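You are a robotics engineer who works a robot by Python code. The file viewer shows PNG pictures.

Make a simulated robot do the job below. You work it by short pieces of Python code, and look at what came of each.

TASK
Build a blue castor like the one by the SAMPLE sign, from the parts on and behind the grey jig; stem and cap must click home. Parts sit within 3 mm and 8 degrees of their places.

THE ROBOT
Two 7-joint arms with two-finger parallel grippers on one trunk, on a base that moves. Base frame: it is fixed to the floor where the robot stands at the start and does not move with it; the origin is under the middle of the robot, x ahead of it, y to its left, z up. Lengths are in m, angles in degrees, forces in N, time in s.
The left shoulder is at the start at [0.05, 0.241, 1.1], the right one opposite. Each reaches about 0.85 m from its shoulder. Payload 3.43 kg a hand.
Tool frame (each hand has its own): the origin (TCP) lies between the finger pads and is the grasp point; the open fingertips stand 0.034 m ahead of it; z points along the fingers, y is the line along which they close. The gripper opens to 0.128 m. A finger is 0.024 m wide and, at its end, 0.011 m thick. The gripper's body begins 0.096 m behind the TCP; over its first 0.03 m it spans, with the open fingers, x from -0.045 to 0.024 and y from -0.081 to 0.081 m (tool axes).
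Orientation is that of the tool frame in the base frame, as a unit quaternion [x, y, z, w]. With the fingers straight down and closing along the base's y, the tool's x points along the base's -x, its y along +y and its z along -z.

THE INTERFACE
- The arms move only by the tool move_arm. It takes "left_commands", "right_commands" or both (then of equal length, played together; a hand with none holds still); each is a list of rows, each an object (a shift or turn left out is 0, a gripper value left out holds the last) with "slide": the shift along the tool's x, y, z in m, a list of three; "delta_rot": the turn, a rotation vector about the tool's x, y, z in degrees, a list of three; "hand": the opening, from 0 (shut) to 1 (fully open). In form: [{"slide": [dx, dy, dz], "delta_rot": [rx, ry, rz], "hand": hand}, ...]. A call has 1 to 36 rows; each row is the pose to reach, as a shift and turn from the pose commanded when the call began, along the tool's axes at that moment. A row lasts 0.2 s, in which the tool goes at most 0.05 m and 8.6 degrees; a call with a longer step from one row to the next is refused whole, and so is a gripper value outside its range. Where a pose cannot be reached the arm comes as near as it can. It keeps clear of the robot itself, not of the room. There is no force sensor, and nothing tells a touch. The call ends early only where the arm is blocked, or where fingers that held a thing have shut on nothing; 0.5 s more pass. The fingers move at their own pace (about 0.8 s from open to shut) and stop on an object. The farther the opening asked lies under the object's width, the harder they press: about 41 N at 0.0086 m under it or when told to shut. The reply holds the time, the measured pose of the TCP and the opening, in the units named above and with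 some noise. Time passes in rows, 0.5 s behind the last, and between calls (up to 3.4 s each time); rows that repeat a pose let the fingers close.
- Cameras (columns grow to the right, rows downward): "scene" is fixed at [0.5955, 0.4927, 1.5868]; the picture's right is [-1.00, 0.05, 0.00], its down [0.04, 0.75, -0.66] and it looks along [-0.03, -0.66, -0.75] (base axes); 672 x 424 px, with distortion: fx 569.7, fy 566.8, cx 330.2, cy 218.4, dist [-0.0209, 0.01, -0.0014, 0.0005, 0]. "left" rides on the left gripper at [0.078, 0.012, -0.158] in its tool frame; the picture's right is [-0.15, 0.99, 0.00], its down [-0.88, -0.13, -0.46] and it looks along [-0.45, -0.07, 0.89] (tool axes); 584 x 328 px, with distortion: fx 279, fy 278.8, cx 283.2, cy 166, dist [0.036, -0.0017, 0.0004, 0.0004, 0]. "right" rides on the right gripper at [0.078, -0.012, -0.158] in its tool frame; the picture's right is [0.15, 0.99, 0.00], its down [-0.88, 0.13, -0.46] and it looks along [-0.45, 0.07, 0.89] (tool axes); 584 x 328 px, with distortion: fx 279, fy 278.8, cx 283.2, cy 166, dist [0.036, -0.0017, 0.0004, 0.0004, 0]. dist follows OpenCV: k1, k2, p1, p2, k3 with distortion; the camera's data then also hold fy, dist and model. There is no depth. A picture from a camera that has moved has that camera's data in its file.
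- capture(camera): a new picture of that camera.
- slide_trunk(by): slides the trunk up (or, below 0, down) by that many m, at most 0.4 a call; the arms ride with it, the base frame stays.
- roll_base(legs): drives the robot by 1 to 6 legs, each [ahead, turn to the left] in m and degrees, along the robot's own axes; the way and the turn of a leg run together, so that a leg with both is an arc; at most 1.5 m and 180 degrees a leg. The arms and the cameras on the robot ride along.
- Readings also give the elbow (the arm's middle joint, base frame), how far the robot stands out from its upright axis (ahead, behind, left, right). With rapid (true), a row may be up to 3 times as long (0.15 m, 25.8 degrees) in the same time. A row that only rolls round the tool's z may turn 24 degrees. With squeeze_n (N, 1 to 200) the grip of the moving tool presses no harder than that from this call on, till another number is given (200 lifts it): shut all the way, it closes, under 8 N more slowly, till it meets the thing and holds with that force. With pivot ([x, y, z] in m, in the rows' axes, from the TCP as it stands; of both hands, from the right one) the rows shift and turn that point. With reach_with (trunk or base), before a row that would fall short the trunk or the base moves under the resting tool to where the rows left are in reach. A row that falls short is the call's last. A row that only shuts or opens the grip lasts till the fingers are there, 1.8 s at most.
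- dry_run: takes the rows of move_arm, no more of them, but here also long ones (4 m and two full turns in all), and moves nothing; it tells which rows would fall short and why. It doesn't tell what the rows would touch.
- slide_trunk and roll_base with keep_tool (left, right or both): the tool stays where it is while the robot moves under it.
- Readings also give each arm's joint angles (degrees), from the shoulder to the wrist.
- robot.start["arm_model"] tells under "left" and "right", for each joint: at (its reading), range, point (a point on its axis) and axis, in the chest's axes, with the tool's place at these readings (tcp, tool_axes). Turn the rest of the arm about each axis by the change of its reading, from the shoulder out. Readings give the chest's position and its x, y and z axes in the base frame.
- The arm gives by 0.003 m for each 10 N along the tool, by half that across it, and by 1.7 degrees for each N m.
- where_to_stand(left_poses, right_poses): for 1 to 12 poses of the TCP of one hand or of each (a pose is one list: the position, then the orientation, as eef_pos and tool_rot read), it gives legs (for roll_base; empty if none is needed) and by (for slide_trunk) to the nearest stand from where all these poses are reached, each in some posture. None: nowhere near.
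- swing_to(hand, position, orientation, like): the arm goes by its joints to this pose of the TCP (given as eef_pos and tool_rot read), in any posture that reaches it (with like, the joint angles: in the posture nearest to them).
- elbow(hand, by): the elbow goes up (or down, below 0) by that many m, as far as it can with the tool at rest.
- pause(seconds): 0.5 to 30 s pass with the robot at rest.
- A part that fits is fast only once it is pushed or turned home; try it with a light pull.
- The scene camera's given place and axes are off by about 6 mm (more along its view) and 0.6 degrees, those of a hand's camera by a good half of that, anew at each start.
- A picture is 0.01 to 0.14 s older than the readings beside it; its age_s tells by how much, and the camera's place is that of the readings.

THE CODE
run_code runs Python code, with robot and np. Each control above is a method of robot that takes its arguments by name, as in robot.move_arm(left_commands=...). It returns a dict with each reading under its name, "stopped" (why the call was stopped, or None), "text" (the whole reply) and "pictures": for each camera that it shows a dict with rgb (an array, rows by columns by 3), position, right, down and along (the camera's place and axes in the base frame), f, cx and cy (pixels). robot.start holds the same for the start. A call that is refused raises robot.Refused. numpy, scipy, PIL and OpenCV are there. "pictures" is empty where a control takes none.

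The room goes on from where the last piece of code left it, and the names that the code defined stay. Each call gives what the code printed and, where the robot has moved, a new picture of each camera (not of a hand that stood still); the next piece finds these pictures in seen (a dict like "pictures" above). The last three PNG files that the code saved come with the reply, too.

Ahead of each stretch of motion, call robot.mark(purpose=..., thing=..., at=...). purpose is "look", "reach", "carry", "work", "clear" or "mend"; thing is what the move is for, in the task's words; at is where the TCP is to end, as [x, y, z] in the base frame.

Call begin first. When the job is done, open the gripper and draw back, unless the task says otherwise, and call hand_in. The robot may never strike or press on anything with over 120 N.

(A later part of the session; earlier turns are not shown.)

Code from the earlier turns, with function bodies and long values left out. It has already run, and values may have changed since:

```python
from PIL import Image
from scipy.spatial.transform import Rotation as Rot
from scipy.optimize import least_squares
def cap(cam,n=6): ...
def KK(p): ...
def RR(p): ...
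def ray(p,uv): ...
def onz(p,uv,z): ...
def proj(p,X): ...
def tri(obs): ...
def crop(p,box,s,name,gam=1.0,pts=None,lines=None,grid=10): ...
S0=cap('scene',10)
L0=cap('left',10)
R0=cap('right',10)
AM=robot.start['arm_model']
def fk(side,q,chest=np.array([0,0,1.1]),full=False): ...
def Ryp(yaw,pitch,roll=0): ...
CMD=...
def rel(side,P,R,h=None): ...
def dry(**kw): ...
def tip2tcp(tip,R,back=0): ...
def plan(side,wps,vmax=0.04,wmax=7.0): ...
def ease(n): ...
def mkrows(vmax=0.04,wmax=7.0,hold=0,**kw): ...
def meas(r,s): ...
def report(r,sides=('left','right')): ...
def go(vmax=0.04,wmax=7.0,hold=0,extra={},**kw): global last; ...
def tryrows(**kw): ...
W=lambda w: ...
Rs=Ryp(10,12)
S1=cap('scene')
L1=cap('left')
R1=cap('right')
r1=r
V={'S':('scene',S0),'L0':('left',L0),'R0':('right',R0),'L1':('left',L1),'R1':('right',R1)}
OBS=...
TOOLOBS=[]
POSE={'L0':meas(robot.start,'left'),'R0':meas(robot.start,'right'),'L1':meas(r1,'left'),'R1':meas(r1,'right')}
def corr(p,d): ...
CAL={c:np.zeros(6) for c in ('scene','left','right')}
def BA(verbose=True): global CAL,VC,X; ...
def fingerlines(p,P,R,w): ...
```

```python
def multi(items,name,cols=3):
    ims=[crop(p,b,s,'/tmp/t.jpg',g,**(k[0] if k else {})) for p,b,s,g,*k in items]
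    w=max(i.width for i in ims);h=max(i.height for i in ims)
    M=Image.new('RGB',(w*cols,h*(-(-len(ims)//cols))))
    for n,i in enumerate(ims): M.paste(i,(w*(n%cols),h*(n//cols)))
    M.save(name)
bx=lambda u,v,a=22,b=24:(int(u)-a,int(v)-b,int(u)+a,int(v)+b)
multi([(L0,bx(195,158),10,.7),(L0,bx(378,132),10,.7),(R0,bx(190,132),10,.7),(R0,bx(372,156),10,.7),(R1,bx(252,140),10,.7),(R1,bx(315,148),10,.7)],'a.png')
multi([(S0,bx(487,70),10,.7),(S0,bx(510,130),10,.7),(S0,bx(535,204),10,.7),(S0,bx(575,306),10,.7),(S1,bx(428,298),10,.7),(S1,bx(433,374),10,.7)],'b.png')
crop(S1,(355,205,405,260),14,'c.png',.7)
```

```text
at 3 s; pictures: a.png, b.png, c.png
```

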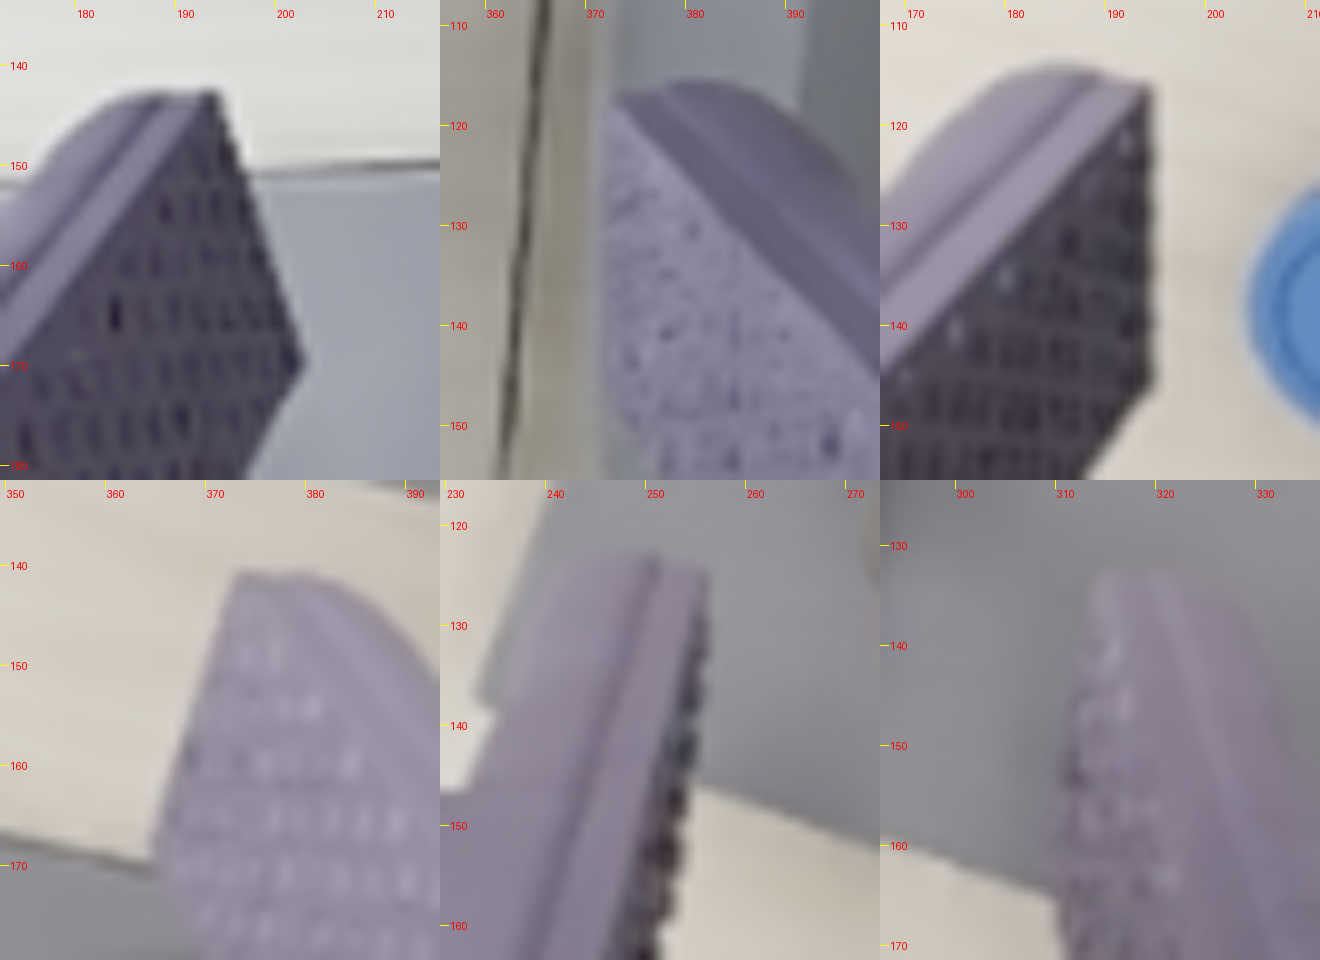

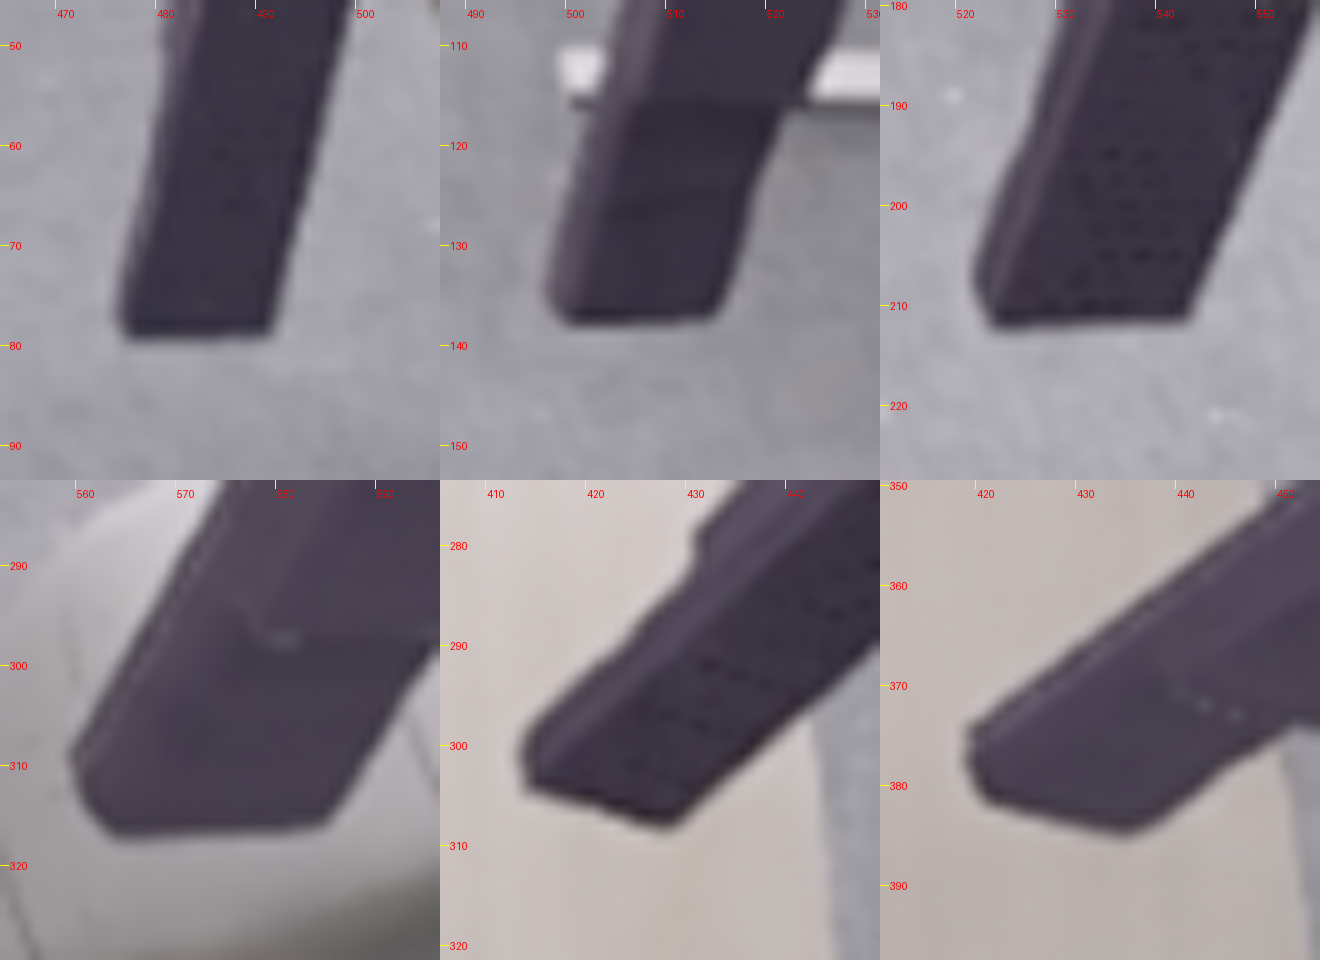

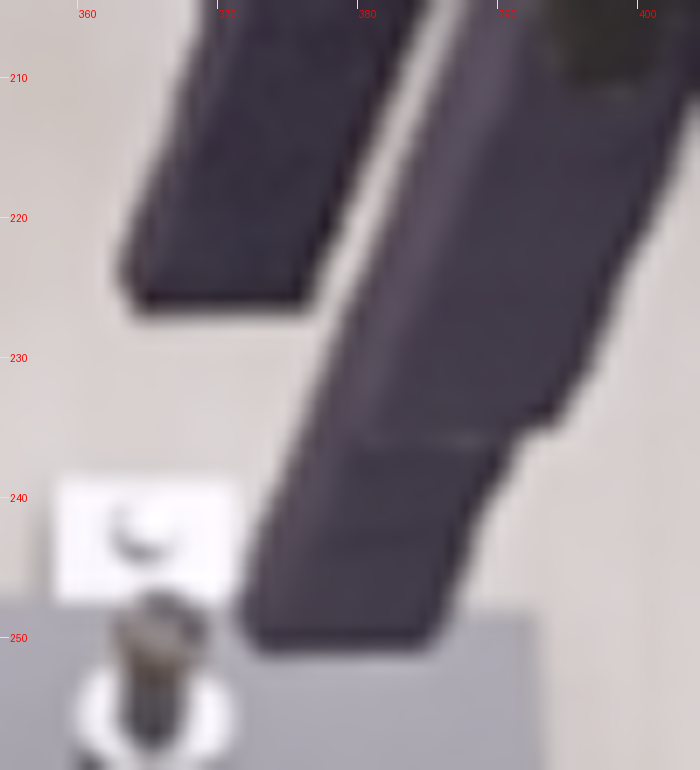

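```python
WID={'L0':.1279,'R0':.1279,'L1':.0989,'R1':.0411}
FOBS=[('L0','L0',1,-1,(194.2,142.3)),('L0','L0',-1,-1,(203.3,169.8)),('L0','L0',1,1,(372.6,117)),('L0','L0',-1,1,(371.5,146)),
('R0','R0',1,-1,(194.8,116)),('R0','R0',-1,-1,(195,146)),('R0','R0',1,1,(373,140.5)),('R0','R0',-1,1,(364.2,169)),
('R1','R1',1,-1,(256.4,124.3)),('R1','R1',1,1,(313.9,132.7)),('R1','R1',-1,1,(308.7,161.3)),
('L1','L1',1,-1,(213.5,139.7)),('L1','L1',-1,-1,(221.4,167)),('L1','L1',1,1,(351.5,120.3)),('L1','L1',-1,1,(351.8,149)),
('L1','R1',1,-1,(53.6,156.2)),
('S','R0',-1,-1,(476.6,79.6)),('S','R0',1,-1,(491.8,79.3)),('S','L0',-1,-1,(523.4,212.5)),('S','L0',1,-1,(543.4,211.8)),
('S','L1',-1,-1,(413.8,304.6)),('S','L1',1,-1,(428.8,308.7)),('S','R1',-1,-1,(364,227.3)),('S','R1',1,-1,(376.8,227))]
FG=np.array([.0115,.034,0.])
def BA(verbose=True):
    global CAL,X,VC,FG
    names=[k for k in OBS if len(OBS[k])>1];vs=list(V);cams=list(CAL)
    x0=np.r_[np.zeros(18+6*len(vs)),np.concatenate([tri([(V[v][1],uv) for v,uv in OBS[k].items()])[0] for k in names]),FG]
    def unpack(x):
        c={k:x[6*i:6*i+6] for i,k in enumerate(cams)};e={k:x[18+6*i:24+6*i] for i,k in enumerate(vs)}
        return c,e,dict(zip(names,x[18+6*len(vs):-3].reshape(-1,3))),x[-3:]
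    def fres(c,g):
        o=[]
        for v,pk,sx,sy,uv in FOBS:
            P,R=POSE[pk];o.append(proj(corr(V[v][1],c[V[v][0]]),P+R@np.array([sx*g[0],sy*(WID[pk]+g[2])/2,g[1]]))[0]-uv)
        return np.array(o)
    def f(x):
        c,e,X,g=unpack(x);res=[(g-[.0118,.034,0])/[.0005,.0007,.001]]
        for k in cams: res.append(c[k]/(np.r_[.005,.005,.008,[np.radians(.5)]*3] if k=='scene' else np.r_[[.003]*3,[np.radians(.3)]*3]))
        for v in vs:
            res.append(e[v]/np.r_[[.0002]*3,[np.radians(.05)]*3])
            p=corr(V[v][1],c[V[v][0]]+e[v]);ks=[k for k in names if v in OBS[k]]
            if ks: res.append(((proj(p,[X[k] for k in ks])-np.array([OBS[k][v] for k in ks]))/.3).ravel())
        res.append(fres(c,g).ravel()/.45)
        return np.concatenate(res)
    s=least_squares(f,x0,loss='soft_l1',f_scale=2,x_scale=1e-3);CAL,e,X,FG=unpack(s.x)
    VC={v:corr(V[v][1],CAL[V[v][0]]+e[v]) for v in vs}
    print('cost',s.cost,len(s.fun)-len(x0),'finger',FG)
    for k in cams: print(k,np.round(CAL[k][:3]*1e3,1),np.round(np.degrees(CAL[k][3:]),2))
    if verbose:
        print([(o[0],o[1],np.round(r,1).tolist()) for o,r in zip(FOBS,fres(CAL,FG))])
        for k in names: print(k,X[k],{v:tuple(np.round(proj(VC[v],X[k])[0]-uv,1).tolist()) for v,uv in OBS[k].items()})
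BA()
for k in POSE:
    P,R=POSE[k];p=V[k][1];print(k,R.T@(p['position']-P),Rot.from_matrix(R.T@RR(p)).as_rotvec(degrees=True))
print([robot.capture(camera='left')['pictures']['left']['position'] for i in range(4)],robot.capture(camera='left').keys())
```

```text
cost 102.93724113134675 128 finger [0.0116 0.0337 0.0019]
scene [-3.1 -3.7  3.9] [ 0.03 -0.33  0.34]
left [-2.  -1.  -1.3] [-0.06  0.25 -0.  ]
right [ 0.4 -2.7  0.5] [-0.54  0.1   0.02]
[('L0', 'L0', [-1.2, -0.8]), ('L0', 'L0', [-1.5, -0.8]), ('L0', 'L0', [-2.0, -0.6]), ('L0', 'L0', [-0.9, 0.3]), ('R0', 'R0', [0.5, -0.1]), ('R0', 'R0', [0.3, 0.3]), ('R0', 'R0', [2.9, 0.4]), ('R0', 'R0', [2.6, -0.3]), ('R1', 'R1', [-2.4, 0.2]), ('R1', 'R1', [-1.0, 0.0]), ('R1', 'R1', [-1.7, -0.4]), ('L1', 'L1', [1.0, -0.2]), ('L1', 'L1', [0.7, 0.2]), ('L1', 'L1', [0.5, 0.4]), ('L1', 'L1', [1.1, 1.1]), ('L1', 'R1', [0.4, -0.1]), ('S', 'R0', [0.3, 0.0]), ('S', 'R0', [-0.1, -0.2]), ('S', 'L0', [0.1, -0.1]), ('S', 'L0', [0.1, -0.3]), ('S', 'L1', [-0.1, 0.2]), ('S', 'L1', [-0.3, 0.4]), ('S', 'R1', [-0.2, 0.0]), ('S', 'R1', [-0.1, -0.1])]
wheelhole [ 0.4465 -0.2798  0.7944] {'S': (0.3, 0.2), 'L0': (0.1, 0.6), 'R0': (-0.1, -0.2)}
axletop [0.5237 0.0099 0.8426] {'S': (-0.2, 0.1), 'L0': (-0.2, -0.2), 'R0': (0.0, 0.1), 'L1': (0.1, 0.3), 'R1': (0.1, -0.2)}
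collar [0.5234 0.0103 0.8056] {'S': (0.0, -0.0), 'L0': (-0.3, 0.4), 'R0': (0.4, 0.2), 'L1': (0.0, -0.4), 'R1': (-0.1, 0.0)}
stemtop [ 0.5139 -0.1037  0.8282] {'S': (-0.2, 0.4), 'R0': (0.1, -0.0), 'R1': (0.0, -0.2), 'L1': (-0.1, 0.4)}
stemcol [ 0.5134 -0.1037  0.8081] {'S': (0.1, 0.0), 'R1': (-0.0, -0.1), 'L1': (0.1, 0.2)}
bodyhole [0.535  0.1409 0.8405] {'S': (-0.1, -0.1), 'L0': (-0.1, -0.1), 'L1': (0.1, 0.0), 'R1': (0.0, -0.0)}
dot [0.5262 0.1438 0.8315] {'L0': (-0.2, 0.2), 'L1': (0.2, 0.1), 'R1': (0.0, -0.2)}
jig_nr [ 0.4617 -0.1337  0.787 ] {'S': (-0.4, -0.3), 'L0': (0.3, 0.1), 'R0': (-0.0, -0.0), 'L1': (-0.2, -0.3), 'R1': (0.1, 0.1)}
jig_fr [ 0.5593 -0.1424  0.7875] {'S': (0.0, -0.4), 'R0': (-0.1, -0.2), 'L1': (0.1, -0.6), 'R1': (0.0, 0.4)}
jig_nl [0.4893 0.1833 0.7876] {'L0': (-0.0, -0.3), 'L1': (0.1, 0.3), 'R1': (0.0, -0.2)}
jig_fl [0.587  0.175  0.7879] {'L0': (0.0, -0.1), 'L1': (0.1, 0.2), 'R1': (0.0, -0.1)}
body_c1 [0.5275 0.1524 0.8401] {'S': (0.0, -0.1), 'L0': (0.2, -0.2), 'L1': (0.1, 0.0), 'R1': (-0.1, 0.0)}
body_c2 [0.545  0.1512 0.8402] {'S': (0.1, -0.3), 'L0': (0.1, 0.1), 'L1': (0.4, 0.1), 'R1': (-0.1, -0.2)}
body_d2 [0.5421 0.1265 0.8403] {'L1': (0.0, 0.0), 'R1': (0.0, -0.0)}
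body_e1 [0.5232 0.1062 0.8272] {'L1': (-0.2, 0.1), 'R1': (-0.0, 0.0), 'S': (0.1, 0.3)}
body_e2 [0.541  0.1044 0.8269] {'L1': (0.2, 0.0), 'R1': (-0.1, -0.0), 'S': (0.1, -0.1)}
body_v1 [0.5225 0.099  0.8081] {'L1': (-0.0, -0.1), 'R1': (-0.0, 0.1)}
screwR [ 0.5096 -0.1509  0.7855] {'S': (0.1, 0.3), 'R0': (0.0, 0.4), 'R1': (-0.1, -0.3), 'L1': (0.0, 0.3)}
screwL [0.5386 0.1913 0.7871] {'L1': (-0.2, -0.8), 'R1': (-0.1, 0.8)}
wall_r [0.5164 0.0979 0.7995] {'L1': (-0.1, -0.3), 'R1': (-0.0, 0.3)}
wall_l [0.5214 0.1538 0.7991] {'L1': (0.0, 0.1), 'R1': (0.0, -0.1)}
sdot [0.7252 0.103  0.8435] {'S': (0.0, 0.1), 'L1': (-0.1, 0.1)}
scap [0.7449 0.1303 0.8673] {'S': (0.0, 0.2), 'L1': (-0.2, 0.1)}
cap [0.8251 0.0803 0.7905] {'S': (-0.0, -0.2), 'L1': (0.2, -0.2)}
L0 [ 0.0777  0.0131 -0.1581] [-20.0849 -23.1886  96.4465]
R0 [ 0.0769 -0.0143 -0.1568] [-22.4535 -19.1177  80.0134]
L1 [ 0.0786  0.011  -0.1584] [-20.1413 -22.999   96.203 ]
R1 [ 0.0781 -0.0113 -0.1592] [-22.3877 -19.196   80.0019]
[array([0.3135, 0.1541, 1.0694]), array([0.3135, 0.1541, 1.0694]), array([0.3135, 0.1541, 1.0694]), array([0.3135, 0.1541, 1.0694])] dict_keys(['stopped', 'text', 'taken', 'pictures'])
at 3 s; pictures: none, as the robot has not moved
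```

```python
for nm,r,pp in (('start',robot.start,{'left':L0,'right':R0}),('r1',r1,{'left':L1,'right':R1})):
    for s in ('left','right'):
        P,R=meas(r,s);q=AM[s]['at'] if nm=='start' else r[s+'_joint angles']
        Pf,Rf=fk(s,q);off=np.array([.078,.012 if s=='left' else -.012,-.158])
        print(nm,s,'read',P,'fk',Pf,'cam',pp[s]['position']-Rf@off,'cam in reply',r['pictures'][s]['position']-Rf@off,'cmd',CMD[s][0])
        print('   rot read-fk',Rot.from_matrix(R@Rf.T).as_rotvec(degrees=True),'mount',Rot.from_matrix(Rf.T@RR(pp[s])).as_rotvec(degrees=True),'fk-cmd',Rot.from_matrix(Rf@CMD[s][1].T).as_rotvec(degrees=True))
```

```text
start left read [0.3478 0.1302 1.1324] fk [0.3491 0.1306 1.1323] cam [0.3481 0.1313 1.1325] cam in reply [0.3481 0.1313 1.1325] cmd [0.45 0.13 0.96]
   rot read-fk [0.0057 0.     0.    ] mount [-20.0891 -23.1838  96.4479] fk-cmd [ 1.0634 24.9849  4.8207]
start right read [ 0.3252 -0.1819  1.0937] fk [ 0.3249 -0.1826  1.0932] cam [ 0.3262 -0.1838  1.0925] cam in reply [ 0.3262 -0.1838  1.0925] cmd [ 0.496  -0.1052  0.8913]
   rot read-fk [-0.1432 -0.0344  0.0115] mount [-22.3616 -19.2415  79.9661] fk-cmd [-1.0205 12.0064 -9.9716]
Traceback (most recent call last):
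  File "code15", line 6, in <module>
    print(nm,s,'read',P,'fk',Pf,'cam',pp[s]['position']-Rf@off,'cam in reply',r['pictures'][s]['position']-Rf@off,'cmd',CMD[s][0])
                                                                              ~~~~~~~~~~~~~^^^
KeyError: 'left'
at 3 s; pictures: none, as the robot has not moved
```

```python
print(r1['pictures'].keys())
for nm,r,pp in (('r1',r1,{'left':L1,'right':R1}),):
    for s in ('left','right'):
        P,R=meas(r,s);q=AM[s]['at'] if nm=='start' else r[s+'_joint angles']
        Pf,Rf=fk(s,q);off=np.array([.078,.012 if s=='left' else -.012,-.158])
        print(nm,s,'read',P,'fk',Pf,'cam',pp[s]['position']-Rf@off,'cmd',CMD[s][0])
        print('   rot read-fk',Rot.from_matrix(R@Rf.T).as_rotvec(degrees=True),'mount',Rot.from_matrix(Rf.T@RR(pp[s])).as_rotvec(degrees=True),'fk-cmd',Rot.from_matrix(Rf@CMD[s][1].T).as_rotvec(degrees=True))
a=robot.capture(camera='left')['pictures']['left'];b=robot.capture(camera='left')['pictures']['left']
print(np.std(a['rgb'].astype(float)-b['rgb']),a['position'],L1['position'],a['age_s'],b['age_s'])
```

```text
dict_keys([])
r1 left read [0.4506 0.1311 0.9596] fk [0.451  0.1307 0.9589] cam [0.4497 0.1308 0.9594] cmd [0.45 0.13 0.96]
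   rot read-fk [-0.1854 -0.0967 -0.1196] mount [-20.0766 -23.264   96.169 ] fk-cmd [ 0.0997 -0.1065  0.071 ]
r1 right read [ 0.4954 -0.1065  0.8897] fk [ 0.4948 -0.1054  0.8897] cam [ 0.4949 -0.1056  0.891 ] cmd [ 0.496  -0.1052  0.8913]
   rot read-fk [ 0.0176  0.0354 -0.1357] mount [-22.344  -19.2065  80.1402] fk-cmd [ 0.112  -0.1203 -0.0476]
4.789490658938102 [0.3135 0.1541 1.0694] [0.3135 0.1541 1.0694] 0.028 0.028
at 3 s; pictures: none, as the robot has not moved
```

```python
MNT={'left':(np.array([.078,.012,-.158]),Rot.from_rotvec([-20.10,-23.16,96.33],degrees=True).as_matrix()),
     'right':(np.array([.078,-.012,-.158]),Rot.from_rotvec([-22.39,-19.19,80.03],degrees=True).as_matrix())}
def camfrom(p,side,P,R):
    q=dict(p);q['position']=P+R@MNT[side][0];q['right'],q['down'],q['along']=(R@MNT[side][1]).T;return q
def fuse(side,p,r):
    P,R=meas(r,side);R2=RR(p)@MNT[side][1].T
    Rm=Rot.from_matrix([R,R2]).mean().as_matrix()
    return (P+p['position']-R2@MNT[side][0])/2,Rm
def addview(name,side,p,r):
    POSE[name]=fuse(side,p,r);WID[name]=r[side+'_gripper_width'];V[name]=(side,camfrom(p,side,*POSE[name]))
    VC[name]=corr(V[name][1],CAL[side]);PC[name]=POSE[name];CM[name]=(CMD[side][0].copy(),CMD[side][1].copy())
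PC={};CM={}
addview('L0','left',L0,robot.start);addview('R0','right',R0,robot.start);addview('L1','left',L1,r1);addview('R1','right',R1,r1)
CM['L0']=meas(robot.start,'left');CM['R0']=meas(robot.start,'right')
EXTRA=[lambda X:(X['stemtop']-X['stemcol'])[:2]/.0004,lambda X:(X['axletop']-X['collar'])[:2]/.0002,
       lambda X:np.array([X[k][2]-X['jig_nr'][2] for k in ('jig_fr','jig_nl','jig_fl')])/.0002]
def BA(verbose=True,only=None):
    global CAL,X,VC,FG,PC
    names=[k for k in OBS if len(OBS[k])>1];vs=[v for v in V if v!='S'];cams=list(CAL)
    x0=np.r_[np.concatenate([CAL[k] for k in cams]),np.zeros(6*len(vs)),np.concatenate([tri([(VC[v],uv) for v,uv in OBS[k].items()])[0] for k in names]),FG]
    def unpack(x):
        c={k:x[6*i:6*i+6] for i,k in enumerate(cams)};pc={};vc={'S':corr(S0,c['scene'])};es=[]
        for i,v in enumerate(vs):
            e=x[18+6*i:24+6*i];es.append(e/np.r_[[.0005]*3,[np.radians(.08)]*3]);P,R=POSE[v]
            pc[v]=(P+e[:3],Rot.from_rotvec(e[3:]).as_matrix()@R);vc[v]=corr(camfrom(V[v][1],V[v][0],*pc[v]),c[V[v][0]])
        return c,es,pc,vc,dict(zip(names,x[18+6*len(vs):-3].reshape(-1,3))),x[-3:]
    def fres(pc,vc,g):
        return np.array([proj(vc[v],pc[pk][0]+pc[pk][1]@np.array([sx*g[0],sy*(WID[pk]+g[2])/2,g[1]]))[0]-uv for v,pk,sx,sy,uv in FOBS])
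    def f(x):
        c,es,pc,vc,X,g=unpack(x);res=[(g-[.0118,.034,0])/[.0005,.0007,.001]]+es+[e(X) for e in EXTRA]
        for k in cams: res.append(c[k]/(np.r_[.005,.005,.008,[np.radians(.5)]*3] if k=='scene' else np.r_[[.003]*3,[np.radians(.3)]*3]))
        for v in vc:
            ks=[k for k in names if v in OBS[k]]
            if ks: res.append(((proj(vc[v],[X[k] for k in ks])-np.array([OBS[k][v] for k in ks]))/.25).ravel())
        res.append(fres(pc,vc,g).ravel()/.35)
        return np.concatenate(res)
    s=least_squares(f,x0,loss='soft_l1',f_scale=2,x_scale=1e-3,max_nfev=15);CAL,e,PC,VC,X,FG=unpack(s.x)
    print('cost',s.cost,len(s.fun)-len(x0),'finger',FG)
    for k in cams: print(k,np.round(CAL[k][:3]*1e3,1),np.round(np.degrees(CAL[k][3:]),2))
    for v in vs: print(v,'fit-read',np.round((PC[v][0]-POSE[v][0])*1e3,1),'fit-cmd',np.round((PC[v][0]-CM[v][0])*1e3,1),np.round(Rot.from_matrix(PC[v][1]@CM[v][1].T).as_rotvec(degrees=True),2))
    if verbose:
        print('finger rms',np.sqrt(np.mean(fres(PC,VC,FG)**2)))
        for k in names:
            if only is None or any(v in OBS[k] for v in only): print(k,X[k],{v:tuple(np.round(proj(VC[v],X[k])[0]-uv,1).tolist()) for v,uv in OBS[k].items()})
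BA()
crop(VC['R1'],(220,105,350,200),9,'a.png',0.7,lines=fingerlines(VC['R1'],*PC['R1'],0.0411))
```

```text
cost 66.14013426915227 135 finger [0.0116 0.0339 0.0014]
scene [-3.8 -2.8  4.9] [ 0.07 -0.29  0.35]
left [-1.7 -1.3 -0.5] [-0.04  0.18  0.02]
right [ 0.6 -2.2  0.1] [-0.48 -0.14 -0.01]
L0 fit-read [ 0.5 -0.1 -0. ] fit-cmd [0.6 0.4 0. ] [-0.05 -0.07  0.01]
R0 fit-read [-0.2  0.4  0.2] fit-cmd [ 0.3 -0.6 -0.4] [ 0.11 -0.02  0.  ]
L1 fit-read [-0.  -0.2  0.1] fit-cmd [ 0.2  0.7 -0.3] [-0.09 -0.11  0.11]
R1 fit-read [-0.2 -0.1 -0.4] fit-cmd [-1.1 -1.1 -1.3] [ 0.09 -0.1  -0.2 ]
finger rms 0.318024773101419
wheelhole [ 0.4471 -0.2813  0.7928] {'S': (0.2, 0.2), 'L0': (-0.0, 0.3), 'R0': (-0.1, -0.1)}
axletop [0.5242 0.0095 0.8418] {'S': (-0.1, 0.1), 'L0': (-0.2, -0.3), 'R0': (-0.0, 0.0), 'L1': (0.1, 0.3), 'R1': (0.2, -0.2)}
collar [0.5242 0.0096 0.8046] {'S': (-0.1, -0.0), 'L0': (-0.4, 0.4), 'R0': (0.3, 0.2), 'L1': (-0.0, -0.3), 'R1': (-0.2, 0.0)}
stemtop [ 0.5144 -0.1044  0.8274] {'S': (-0.1, 0.3), 'R0': (0.0, -0.1), 'R1': (0.1, -0.3), 'L1': (-0.2, 0.5)}
stemcol [ 0.514  -0.1045  0.8071] {'S': (0.1, 0.0), 'R1': (-0.1, -0.1), 'L1': (0.2, 0.2)}
bodyhole [0.5358 0.1404 0.8394] {'S': (-0.2, 0.0), 'L0': (-0.1, -0.0), 'L1': (-0.0, -0.0), 'R1': (0.1, -0.0)}
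dot [0.527  0.1434 0.8303] {'L0': (-0.1, 0.2), 'L1': (0.1, 0.0), 'R1': (0.0, -0.1)}
jig_nr [ 0.462  -0.1345  0.7863] {'S': (-0.2, -0.4), 'L0': (0.2, -0.1), 'R0': (-0.0, 0.0), 'L1': (-0.3, -0.2), 'R1': (0.1, 0.2)}
jig_fr [ 0.56   -0.1435  0.7863] {'S': (-0.0, -0.5), 'R0': (-0.1, -0.3), 'L1': (0.2, -0.5), 'R1': (0.0, 0.2)}
jig_nl [0.4902 0.1829 0.7863] {'L0': (0.1, -0.2), 'L1': (0.0, 0.3), 'R1': (0.0, -0.2)}
jig_fl [0.5881 0.1746 0.7863] {'L0': (0.0, -0.0), 'L1': (0.1, 0.2), 'R1': (-0.0, -0.2)}
body_c1 [0.5282 0.1519 0.8389] {'S': (-0.1, -0.1), 'L0': (0.2, -0.1), 'L1': (-0.1, -0.0), 'R1': (-0.0, 0.0)}
body_c2 [0.5458 0.1507 0.8391] {'S': (0.1, -0.3), 'L0': (0.1, 0.1), 'L1': (0.3, 0.0), 'R1': (-0.1, -0.2)}
body_d2 [0.5429 0.1261 0.8391] {'L1': (-0.0, -0.0), 'R1': (-0.0, 0.0)}
body_e1 [0.524  0.1056 0.8261] {'L1': (-0.3, 0.1), 'R1': (0.0, 0.0), 'S': (0.0, 0.3)}
body_e2 [0.5417 0.1038 0.8259] {'L1': (0.1, 0.0), 'R1': (-0.0, -0.0), 'S': (0.0, -0.1)}
body_v1 [0.5233 0.0985 0.807 ] {'L1': (-0.0, -0.1), 'R1': (-0.0, 0.1)}
screwR [ 0.5101 -0.1519  0.7845] {'S': (0.1, 0.2), 'R0': (0.0, 0.3), 'R1': (-0.0, -0.3), 'L1': (0.1, 0.3)}
screwL [0.5396 0.1909 0.7856] {'L1': (-0.1, -0.8), 'R1': (-0.1, 0.8)}
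wall_r [0.5172 0.0974 0.7983] {'L1': (-0.1, -0.3), 'R1': (-0.0, 0.3)}
wall_l [0.5223 0.1533 0.7978] {'L1': (0.0, 0.0), 'R1': (0.0, -0.0)}
sdot [0.7259 0.1023 0.8424] {'S': (0.0, 0.1), 'L1': (-0.1, 0.1)}
scap [0.7456 0.1296 0.8662] {'S': (0.0, 0.2), 'L1': (-0.2, 0.1)}
cap [0.8258 0.0794 0.7891] {'S': (-0.0, -0.2), 'L1': (0.2, -0.2)}
at 3 s; pictures: a.png
```

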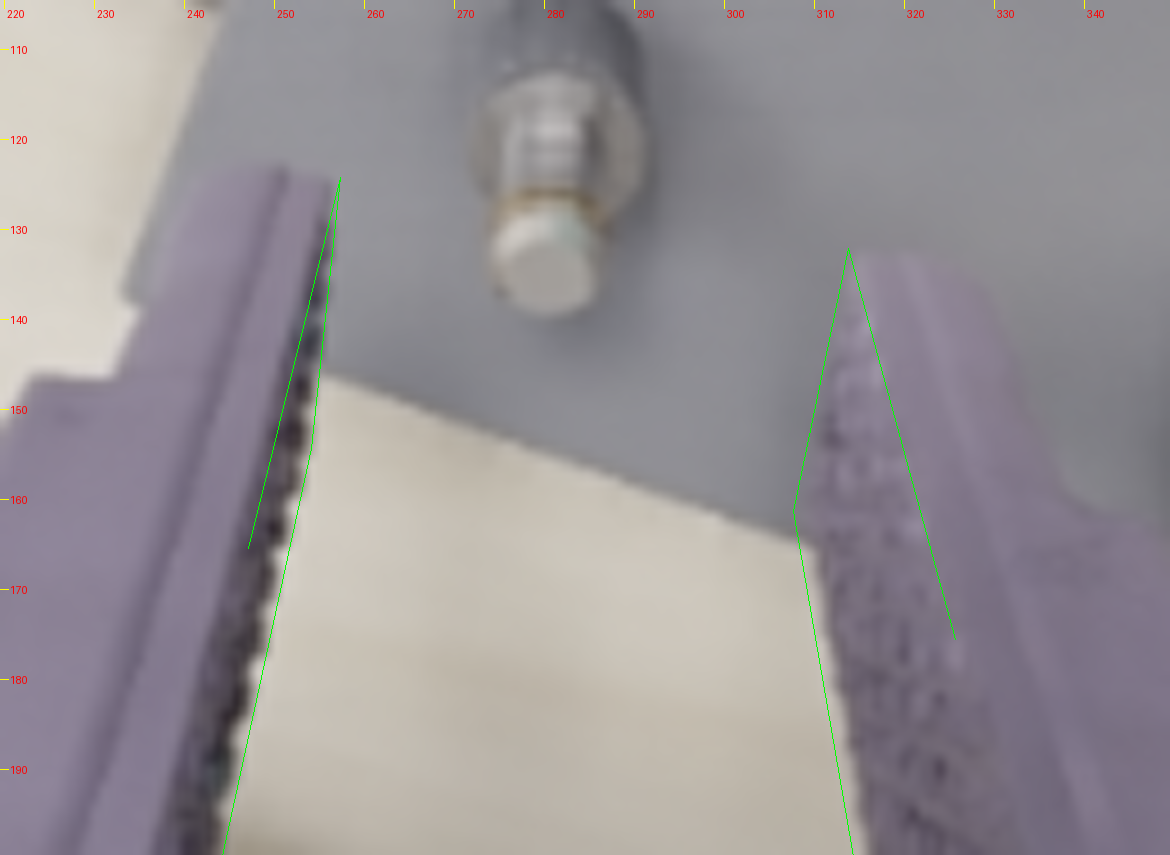

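```python
uj=(X['jig_nl']+X['jig_fl']-X['jig_nr']-X['jig_fr']);uj[2]=0;uj/=np.linalg.norm(uj);nj=np.array([uj[1],-uj[0],0]);ez=np.array([0,0,1.])
yawj=np.degrees(np.arctan2(nj[1],nj[0]));print('jig yaw',yawj)
def onplane(p,uv,P,n):
    o,d=ray(p,uv);return o+d*((P-o)@n)/(d@n)
J=np.array([nj,uj,ez])
for k in X:
    if k.startswith(('body','dot','wall')): print(k,np.round(J@(X[k]-X['bodyhole'])*1e3,1))
bore=onplane(VC['L1'],(280.7,100.6),X['body_c1'],nj);print('bore',bore,J@(bore-X['bodyhole']))
Rb=Ryp(yawj,68)
tipB=X['bodyhole']+nj*0.0062+uj*(-0.0158);tipB[2]=0.8115
offR=np.array([1.1,1.1,1.3])*1e-3
pr=tip2tcp(np.array([0.516,-0.1042,0.8105])+offR,Rs)
kw=dict(right=[(pr+[-0.002,0,0.025],Rs,W(0.032)),(pr,Rs,W(0.028))],left=[(tip2tcp(tipB,Rb,0.07),Rb,W(0.08))])
tryrows(**kw)
for yw in (60,80):
    r=dry(left=[(tip2tcp(tipB,Rb,0.07),Rb),(tip2tcp(tipB,Rb),Rb),(tip2tcp(tipB+ez*.04,Rb),Rb)]+[(tip2tcp([0.524,0.015,z],Ryp(yw,-22)),Ryp(yw,-22)) for z in (0.87,0.807)])
```

```text
jig yaw -5.064717679873294
bodyhole [0. 0. 0.]
dot [-9.   2.2 -9.1]
body_c1 [-8.6 10.8 -0.5]
body_c2 [ 9.1 11.1 -0.3]
body_d2 [  8.4 -13.6  -0.3]
body_e1 [ -8.7 -35.7 -13.3]
body_e2 [  9.1 -35.9 -13.5]
body_v1 [ -8.8 -42.9 -32.4]
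wall_r [-14.8 -44.4 -41.1]
wall_l [-14.5  11.7 -41.6]
bore [0.5255 0.1211 0.8023] [-0.0086 -0.0201 -0.0371]
10 every row is in reach
every row is in reach
every row is in reach
at 3 s; pictures: scene
```

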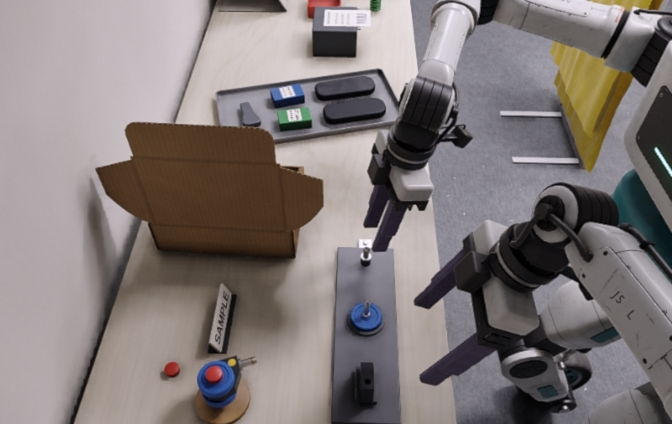

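```python
robot.mark(purpose='reach',thing='stem (right hand); the left hand comes in front of the castor body',at=[float(x) for x in pr])
r2=go(**kw)
L2=cap('left');R2=cap('right');addview('L2','left',L2,r2);addview('R2','right',R2,r2)
allp=list(X.values())
crop(VC['R2'],(230,105,340,200),10,'a.png',0.7,pts=proj(VC['R2'],allp))
crop(VC['L2'],(0,0,584,328),2,'b.png',0.7,grid=20,pts=proj(VC['L2'],allp))
u,v=proj(VC['L2'],bore)[0]
crop(VC['L2'],bx(u,v+10,55,45),10,'c.png',0.5)
```

```text
t 5.6 stopped None base [0.0006, 0.0019, 0.1] chest [-0.0005, 0.0005, 1.0998]
  right tcp [ 0.5097 -0.1045  0.8452] tip [ 0.5167 -0.1032  0.8119] err mm [-0.4 -0.2  0.1] rot [ 0.13  0.03 -0.3 ] w 0.0277 
    q [92.2, 30.3, -97.2, 97.5, -99.1, 77.3, -121.0] elb [0.3279, -0.3816, 1.108]
  left tcp [0.446  0.1333 0.8499] tip [0.4774 0.1306 0.8371] err mm [ 1.5  0.7 -0.6] rot [0.13 0.11 0.17] w 0.0809 
    q [82.7, 38.1, -125.4, 138.0, -9.9, -94.0, 114.1] elb [0.3008, 0.4217, 1.0561]
at 6 s; pictures: scene, right, left, a.png, b.png, c.png
```

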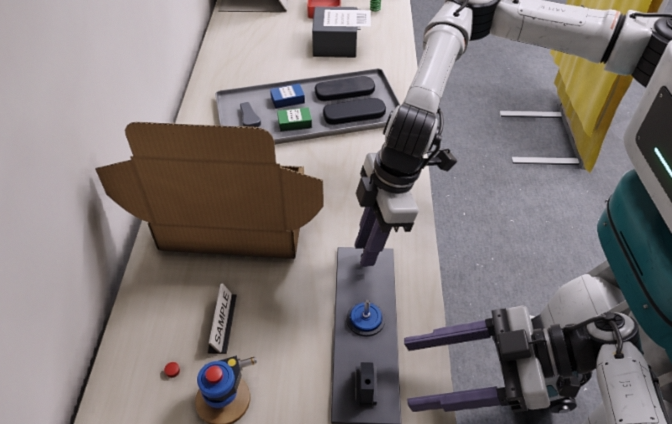

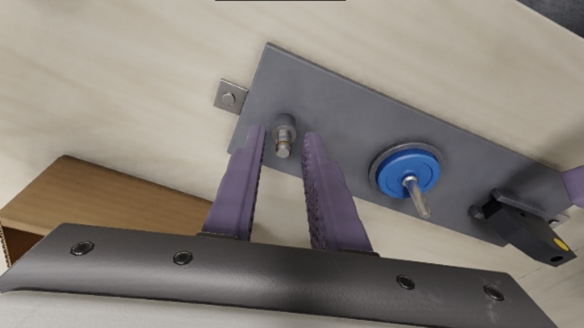

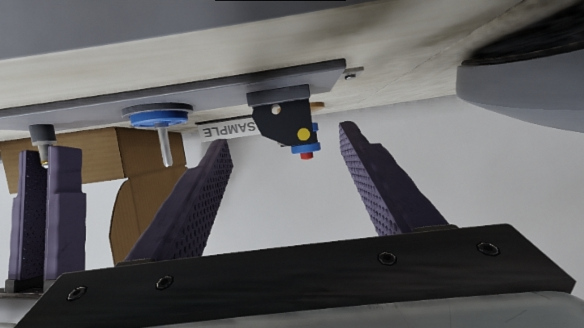

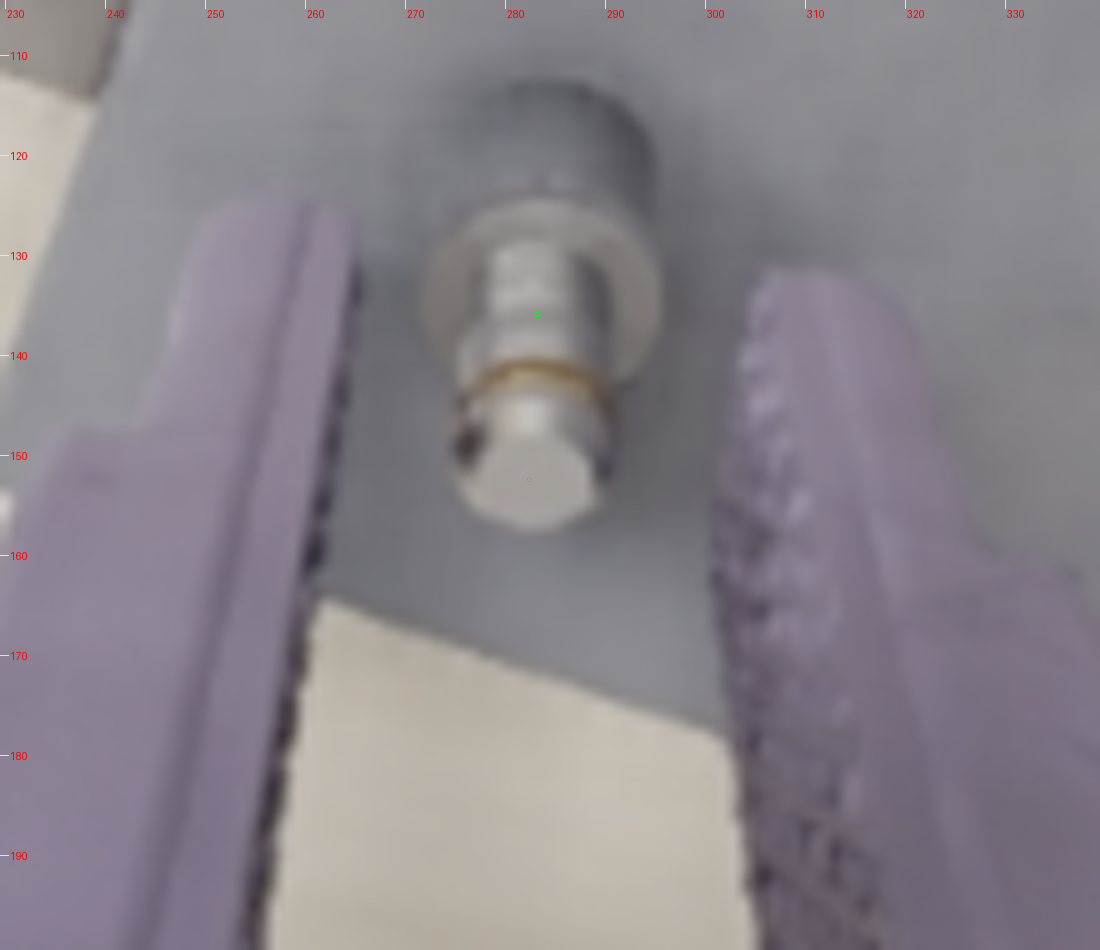

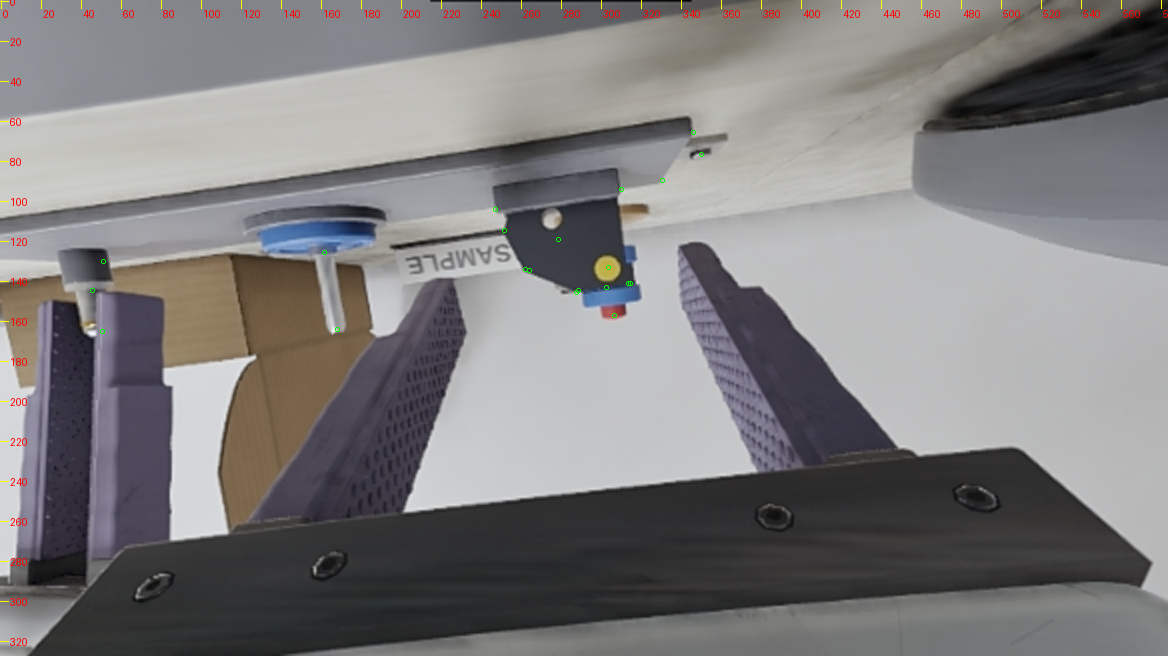

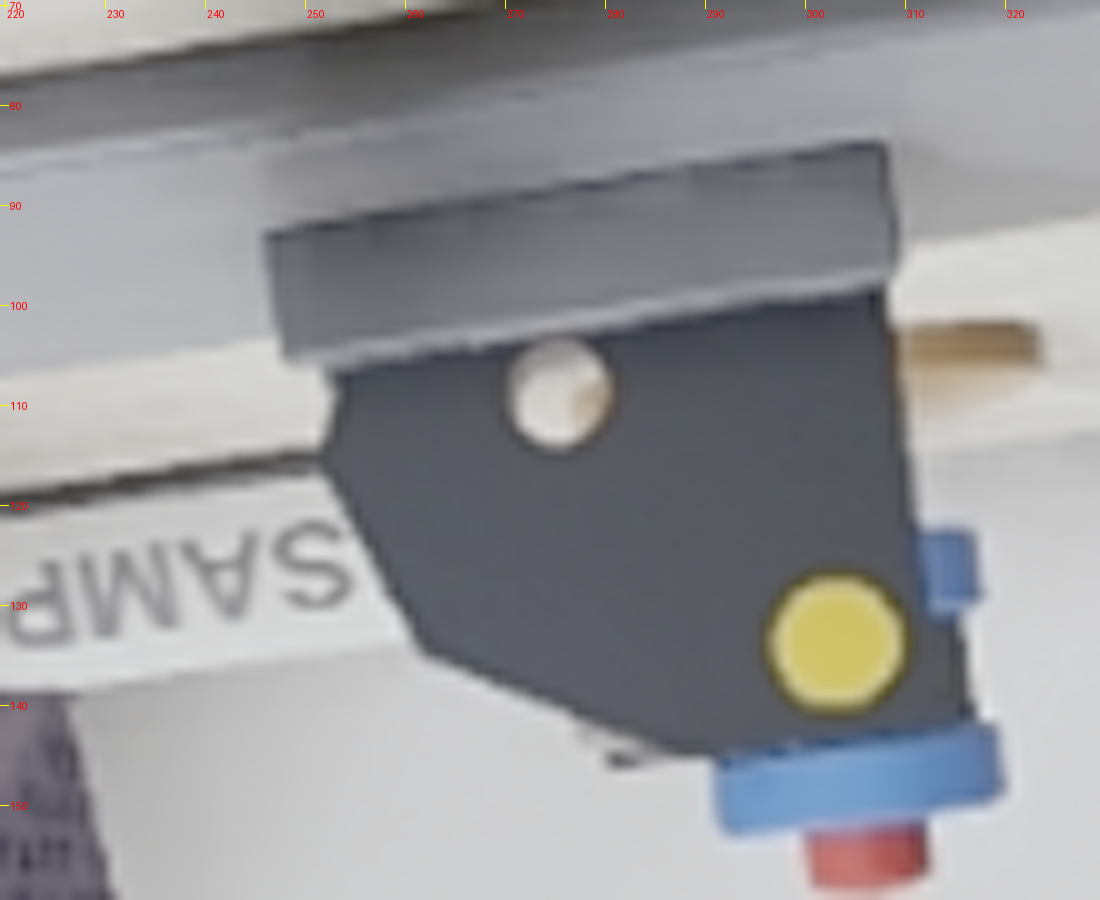

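```python
crop(VC['L2'],(10,95,240,180),6,'a.png',0.7)
crop(VC['R2'],(460,175,584,275),10,'b.png',0.5)
multi([(R2,bx(267,50),10,.7),(R2,bx(230,100),10,.7),(R2,bx(232,150),10,.7),(R2,bx(415,198),10,.7),(L2,bx(345,135),10,.7),(L2,bx(340,75),10,.7)],'c.png')
```

```text
at 6 s; pictures: a.png, b.png, c.png
```

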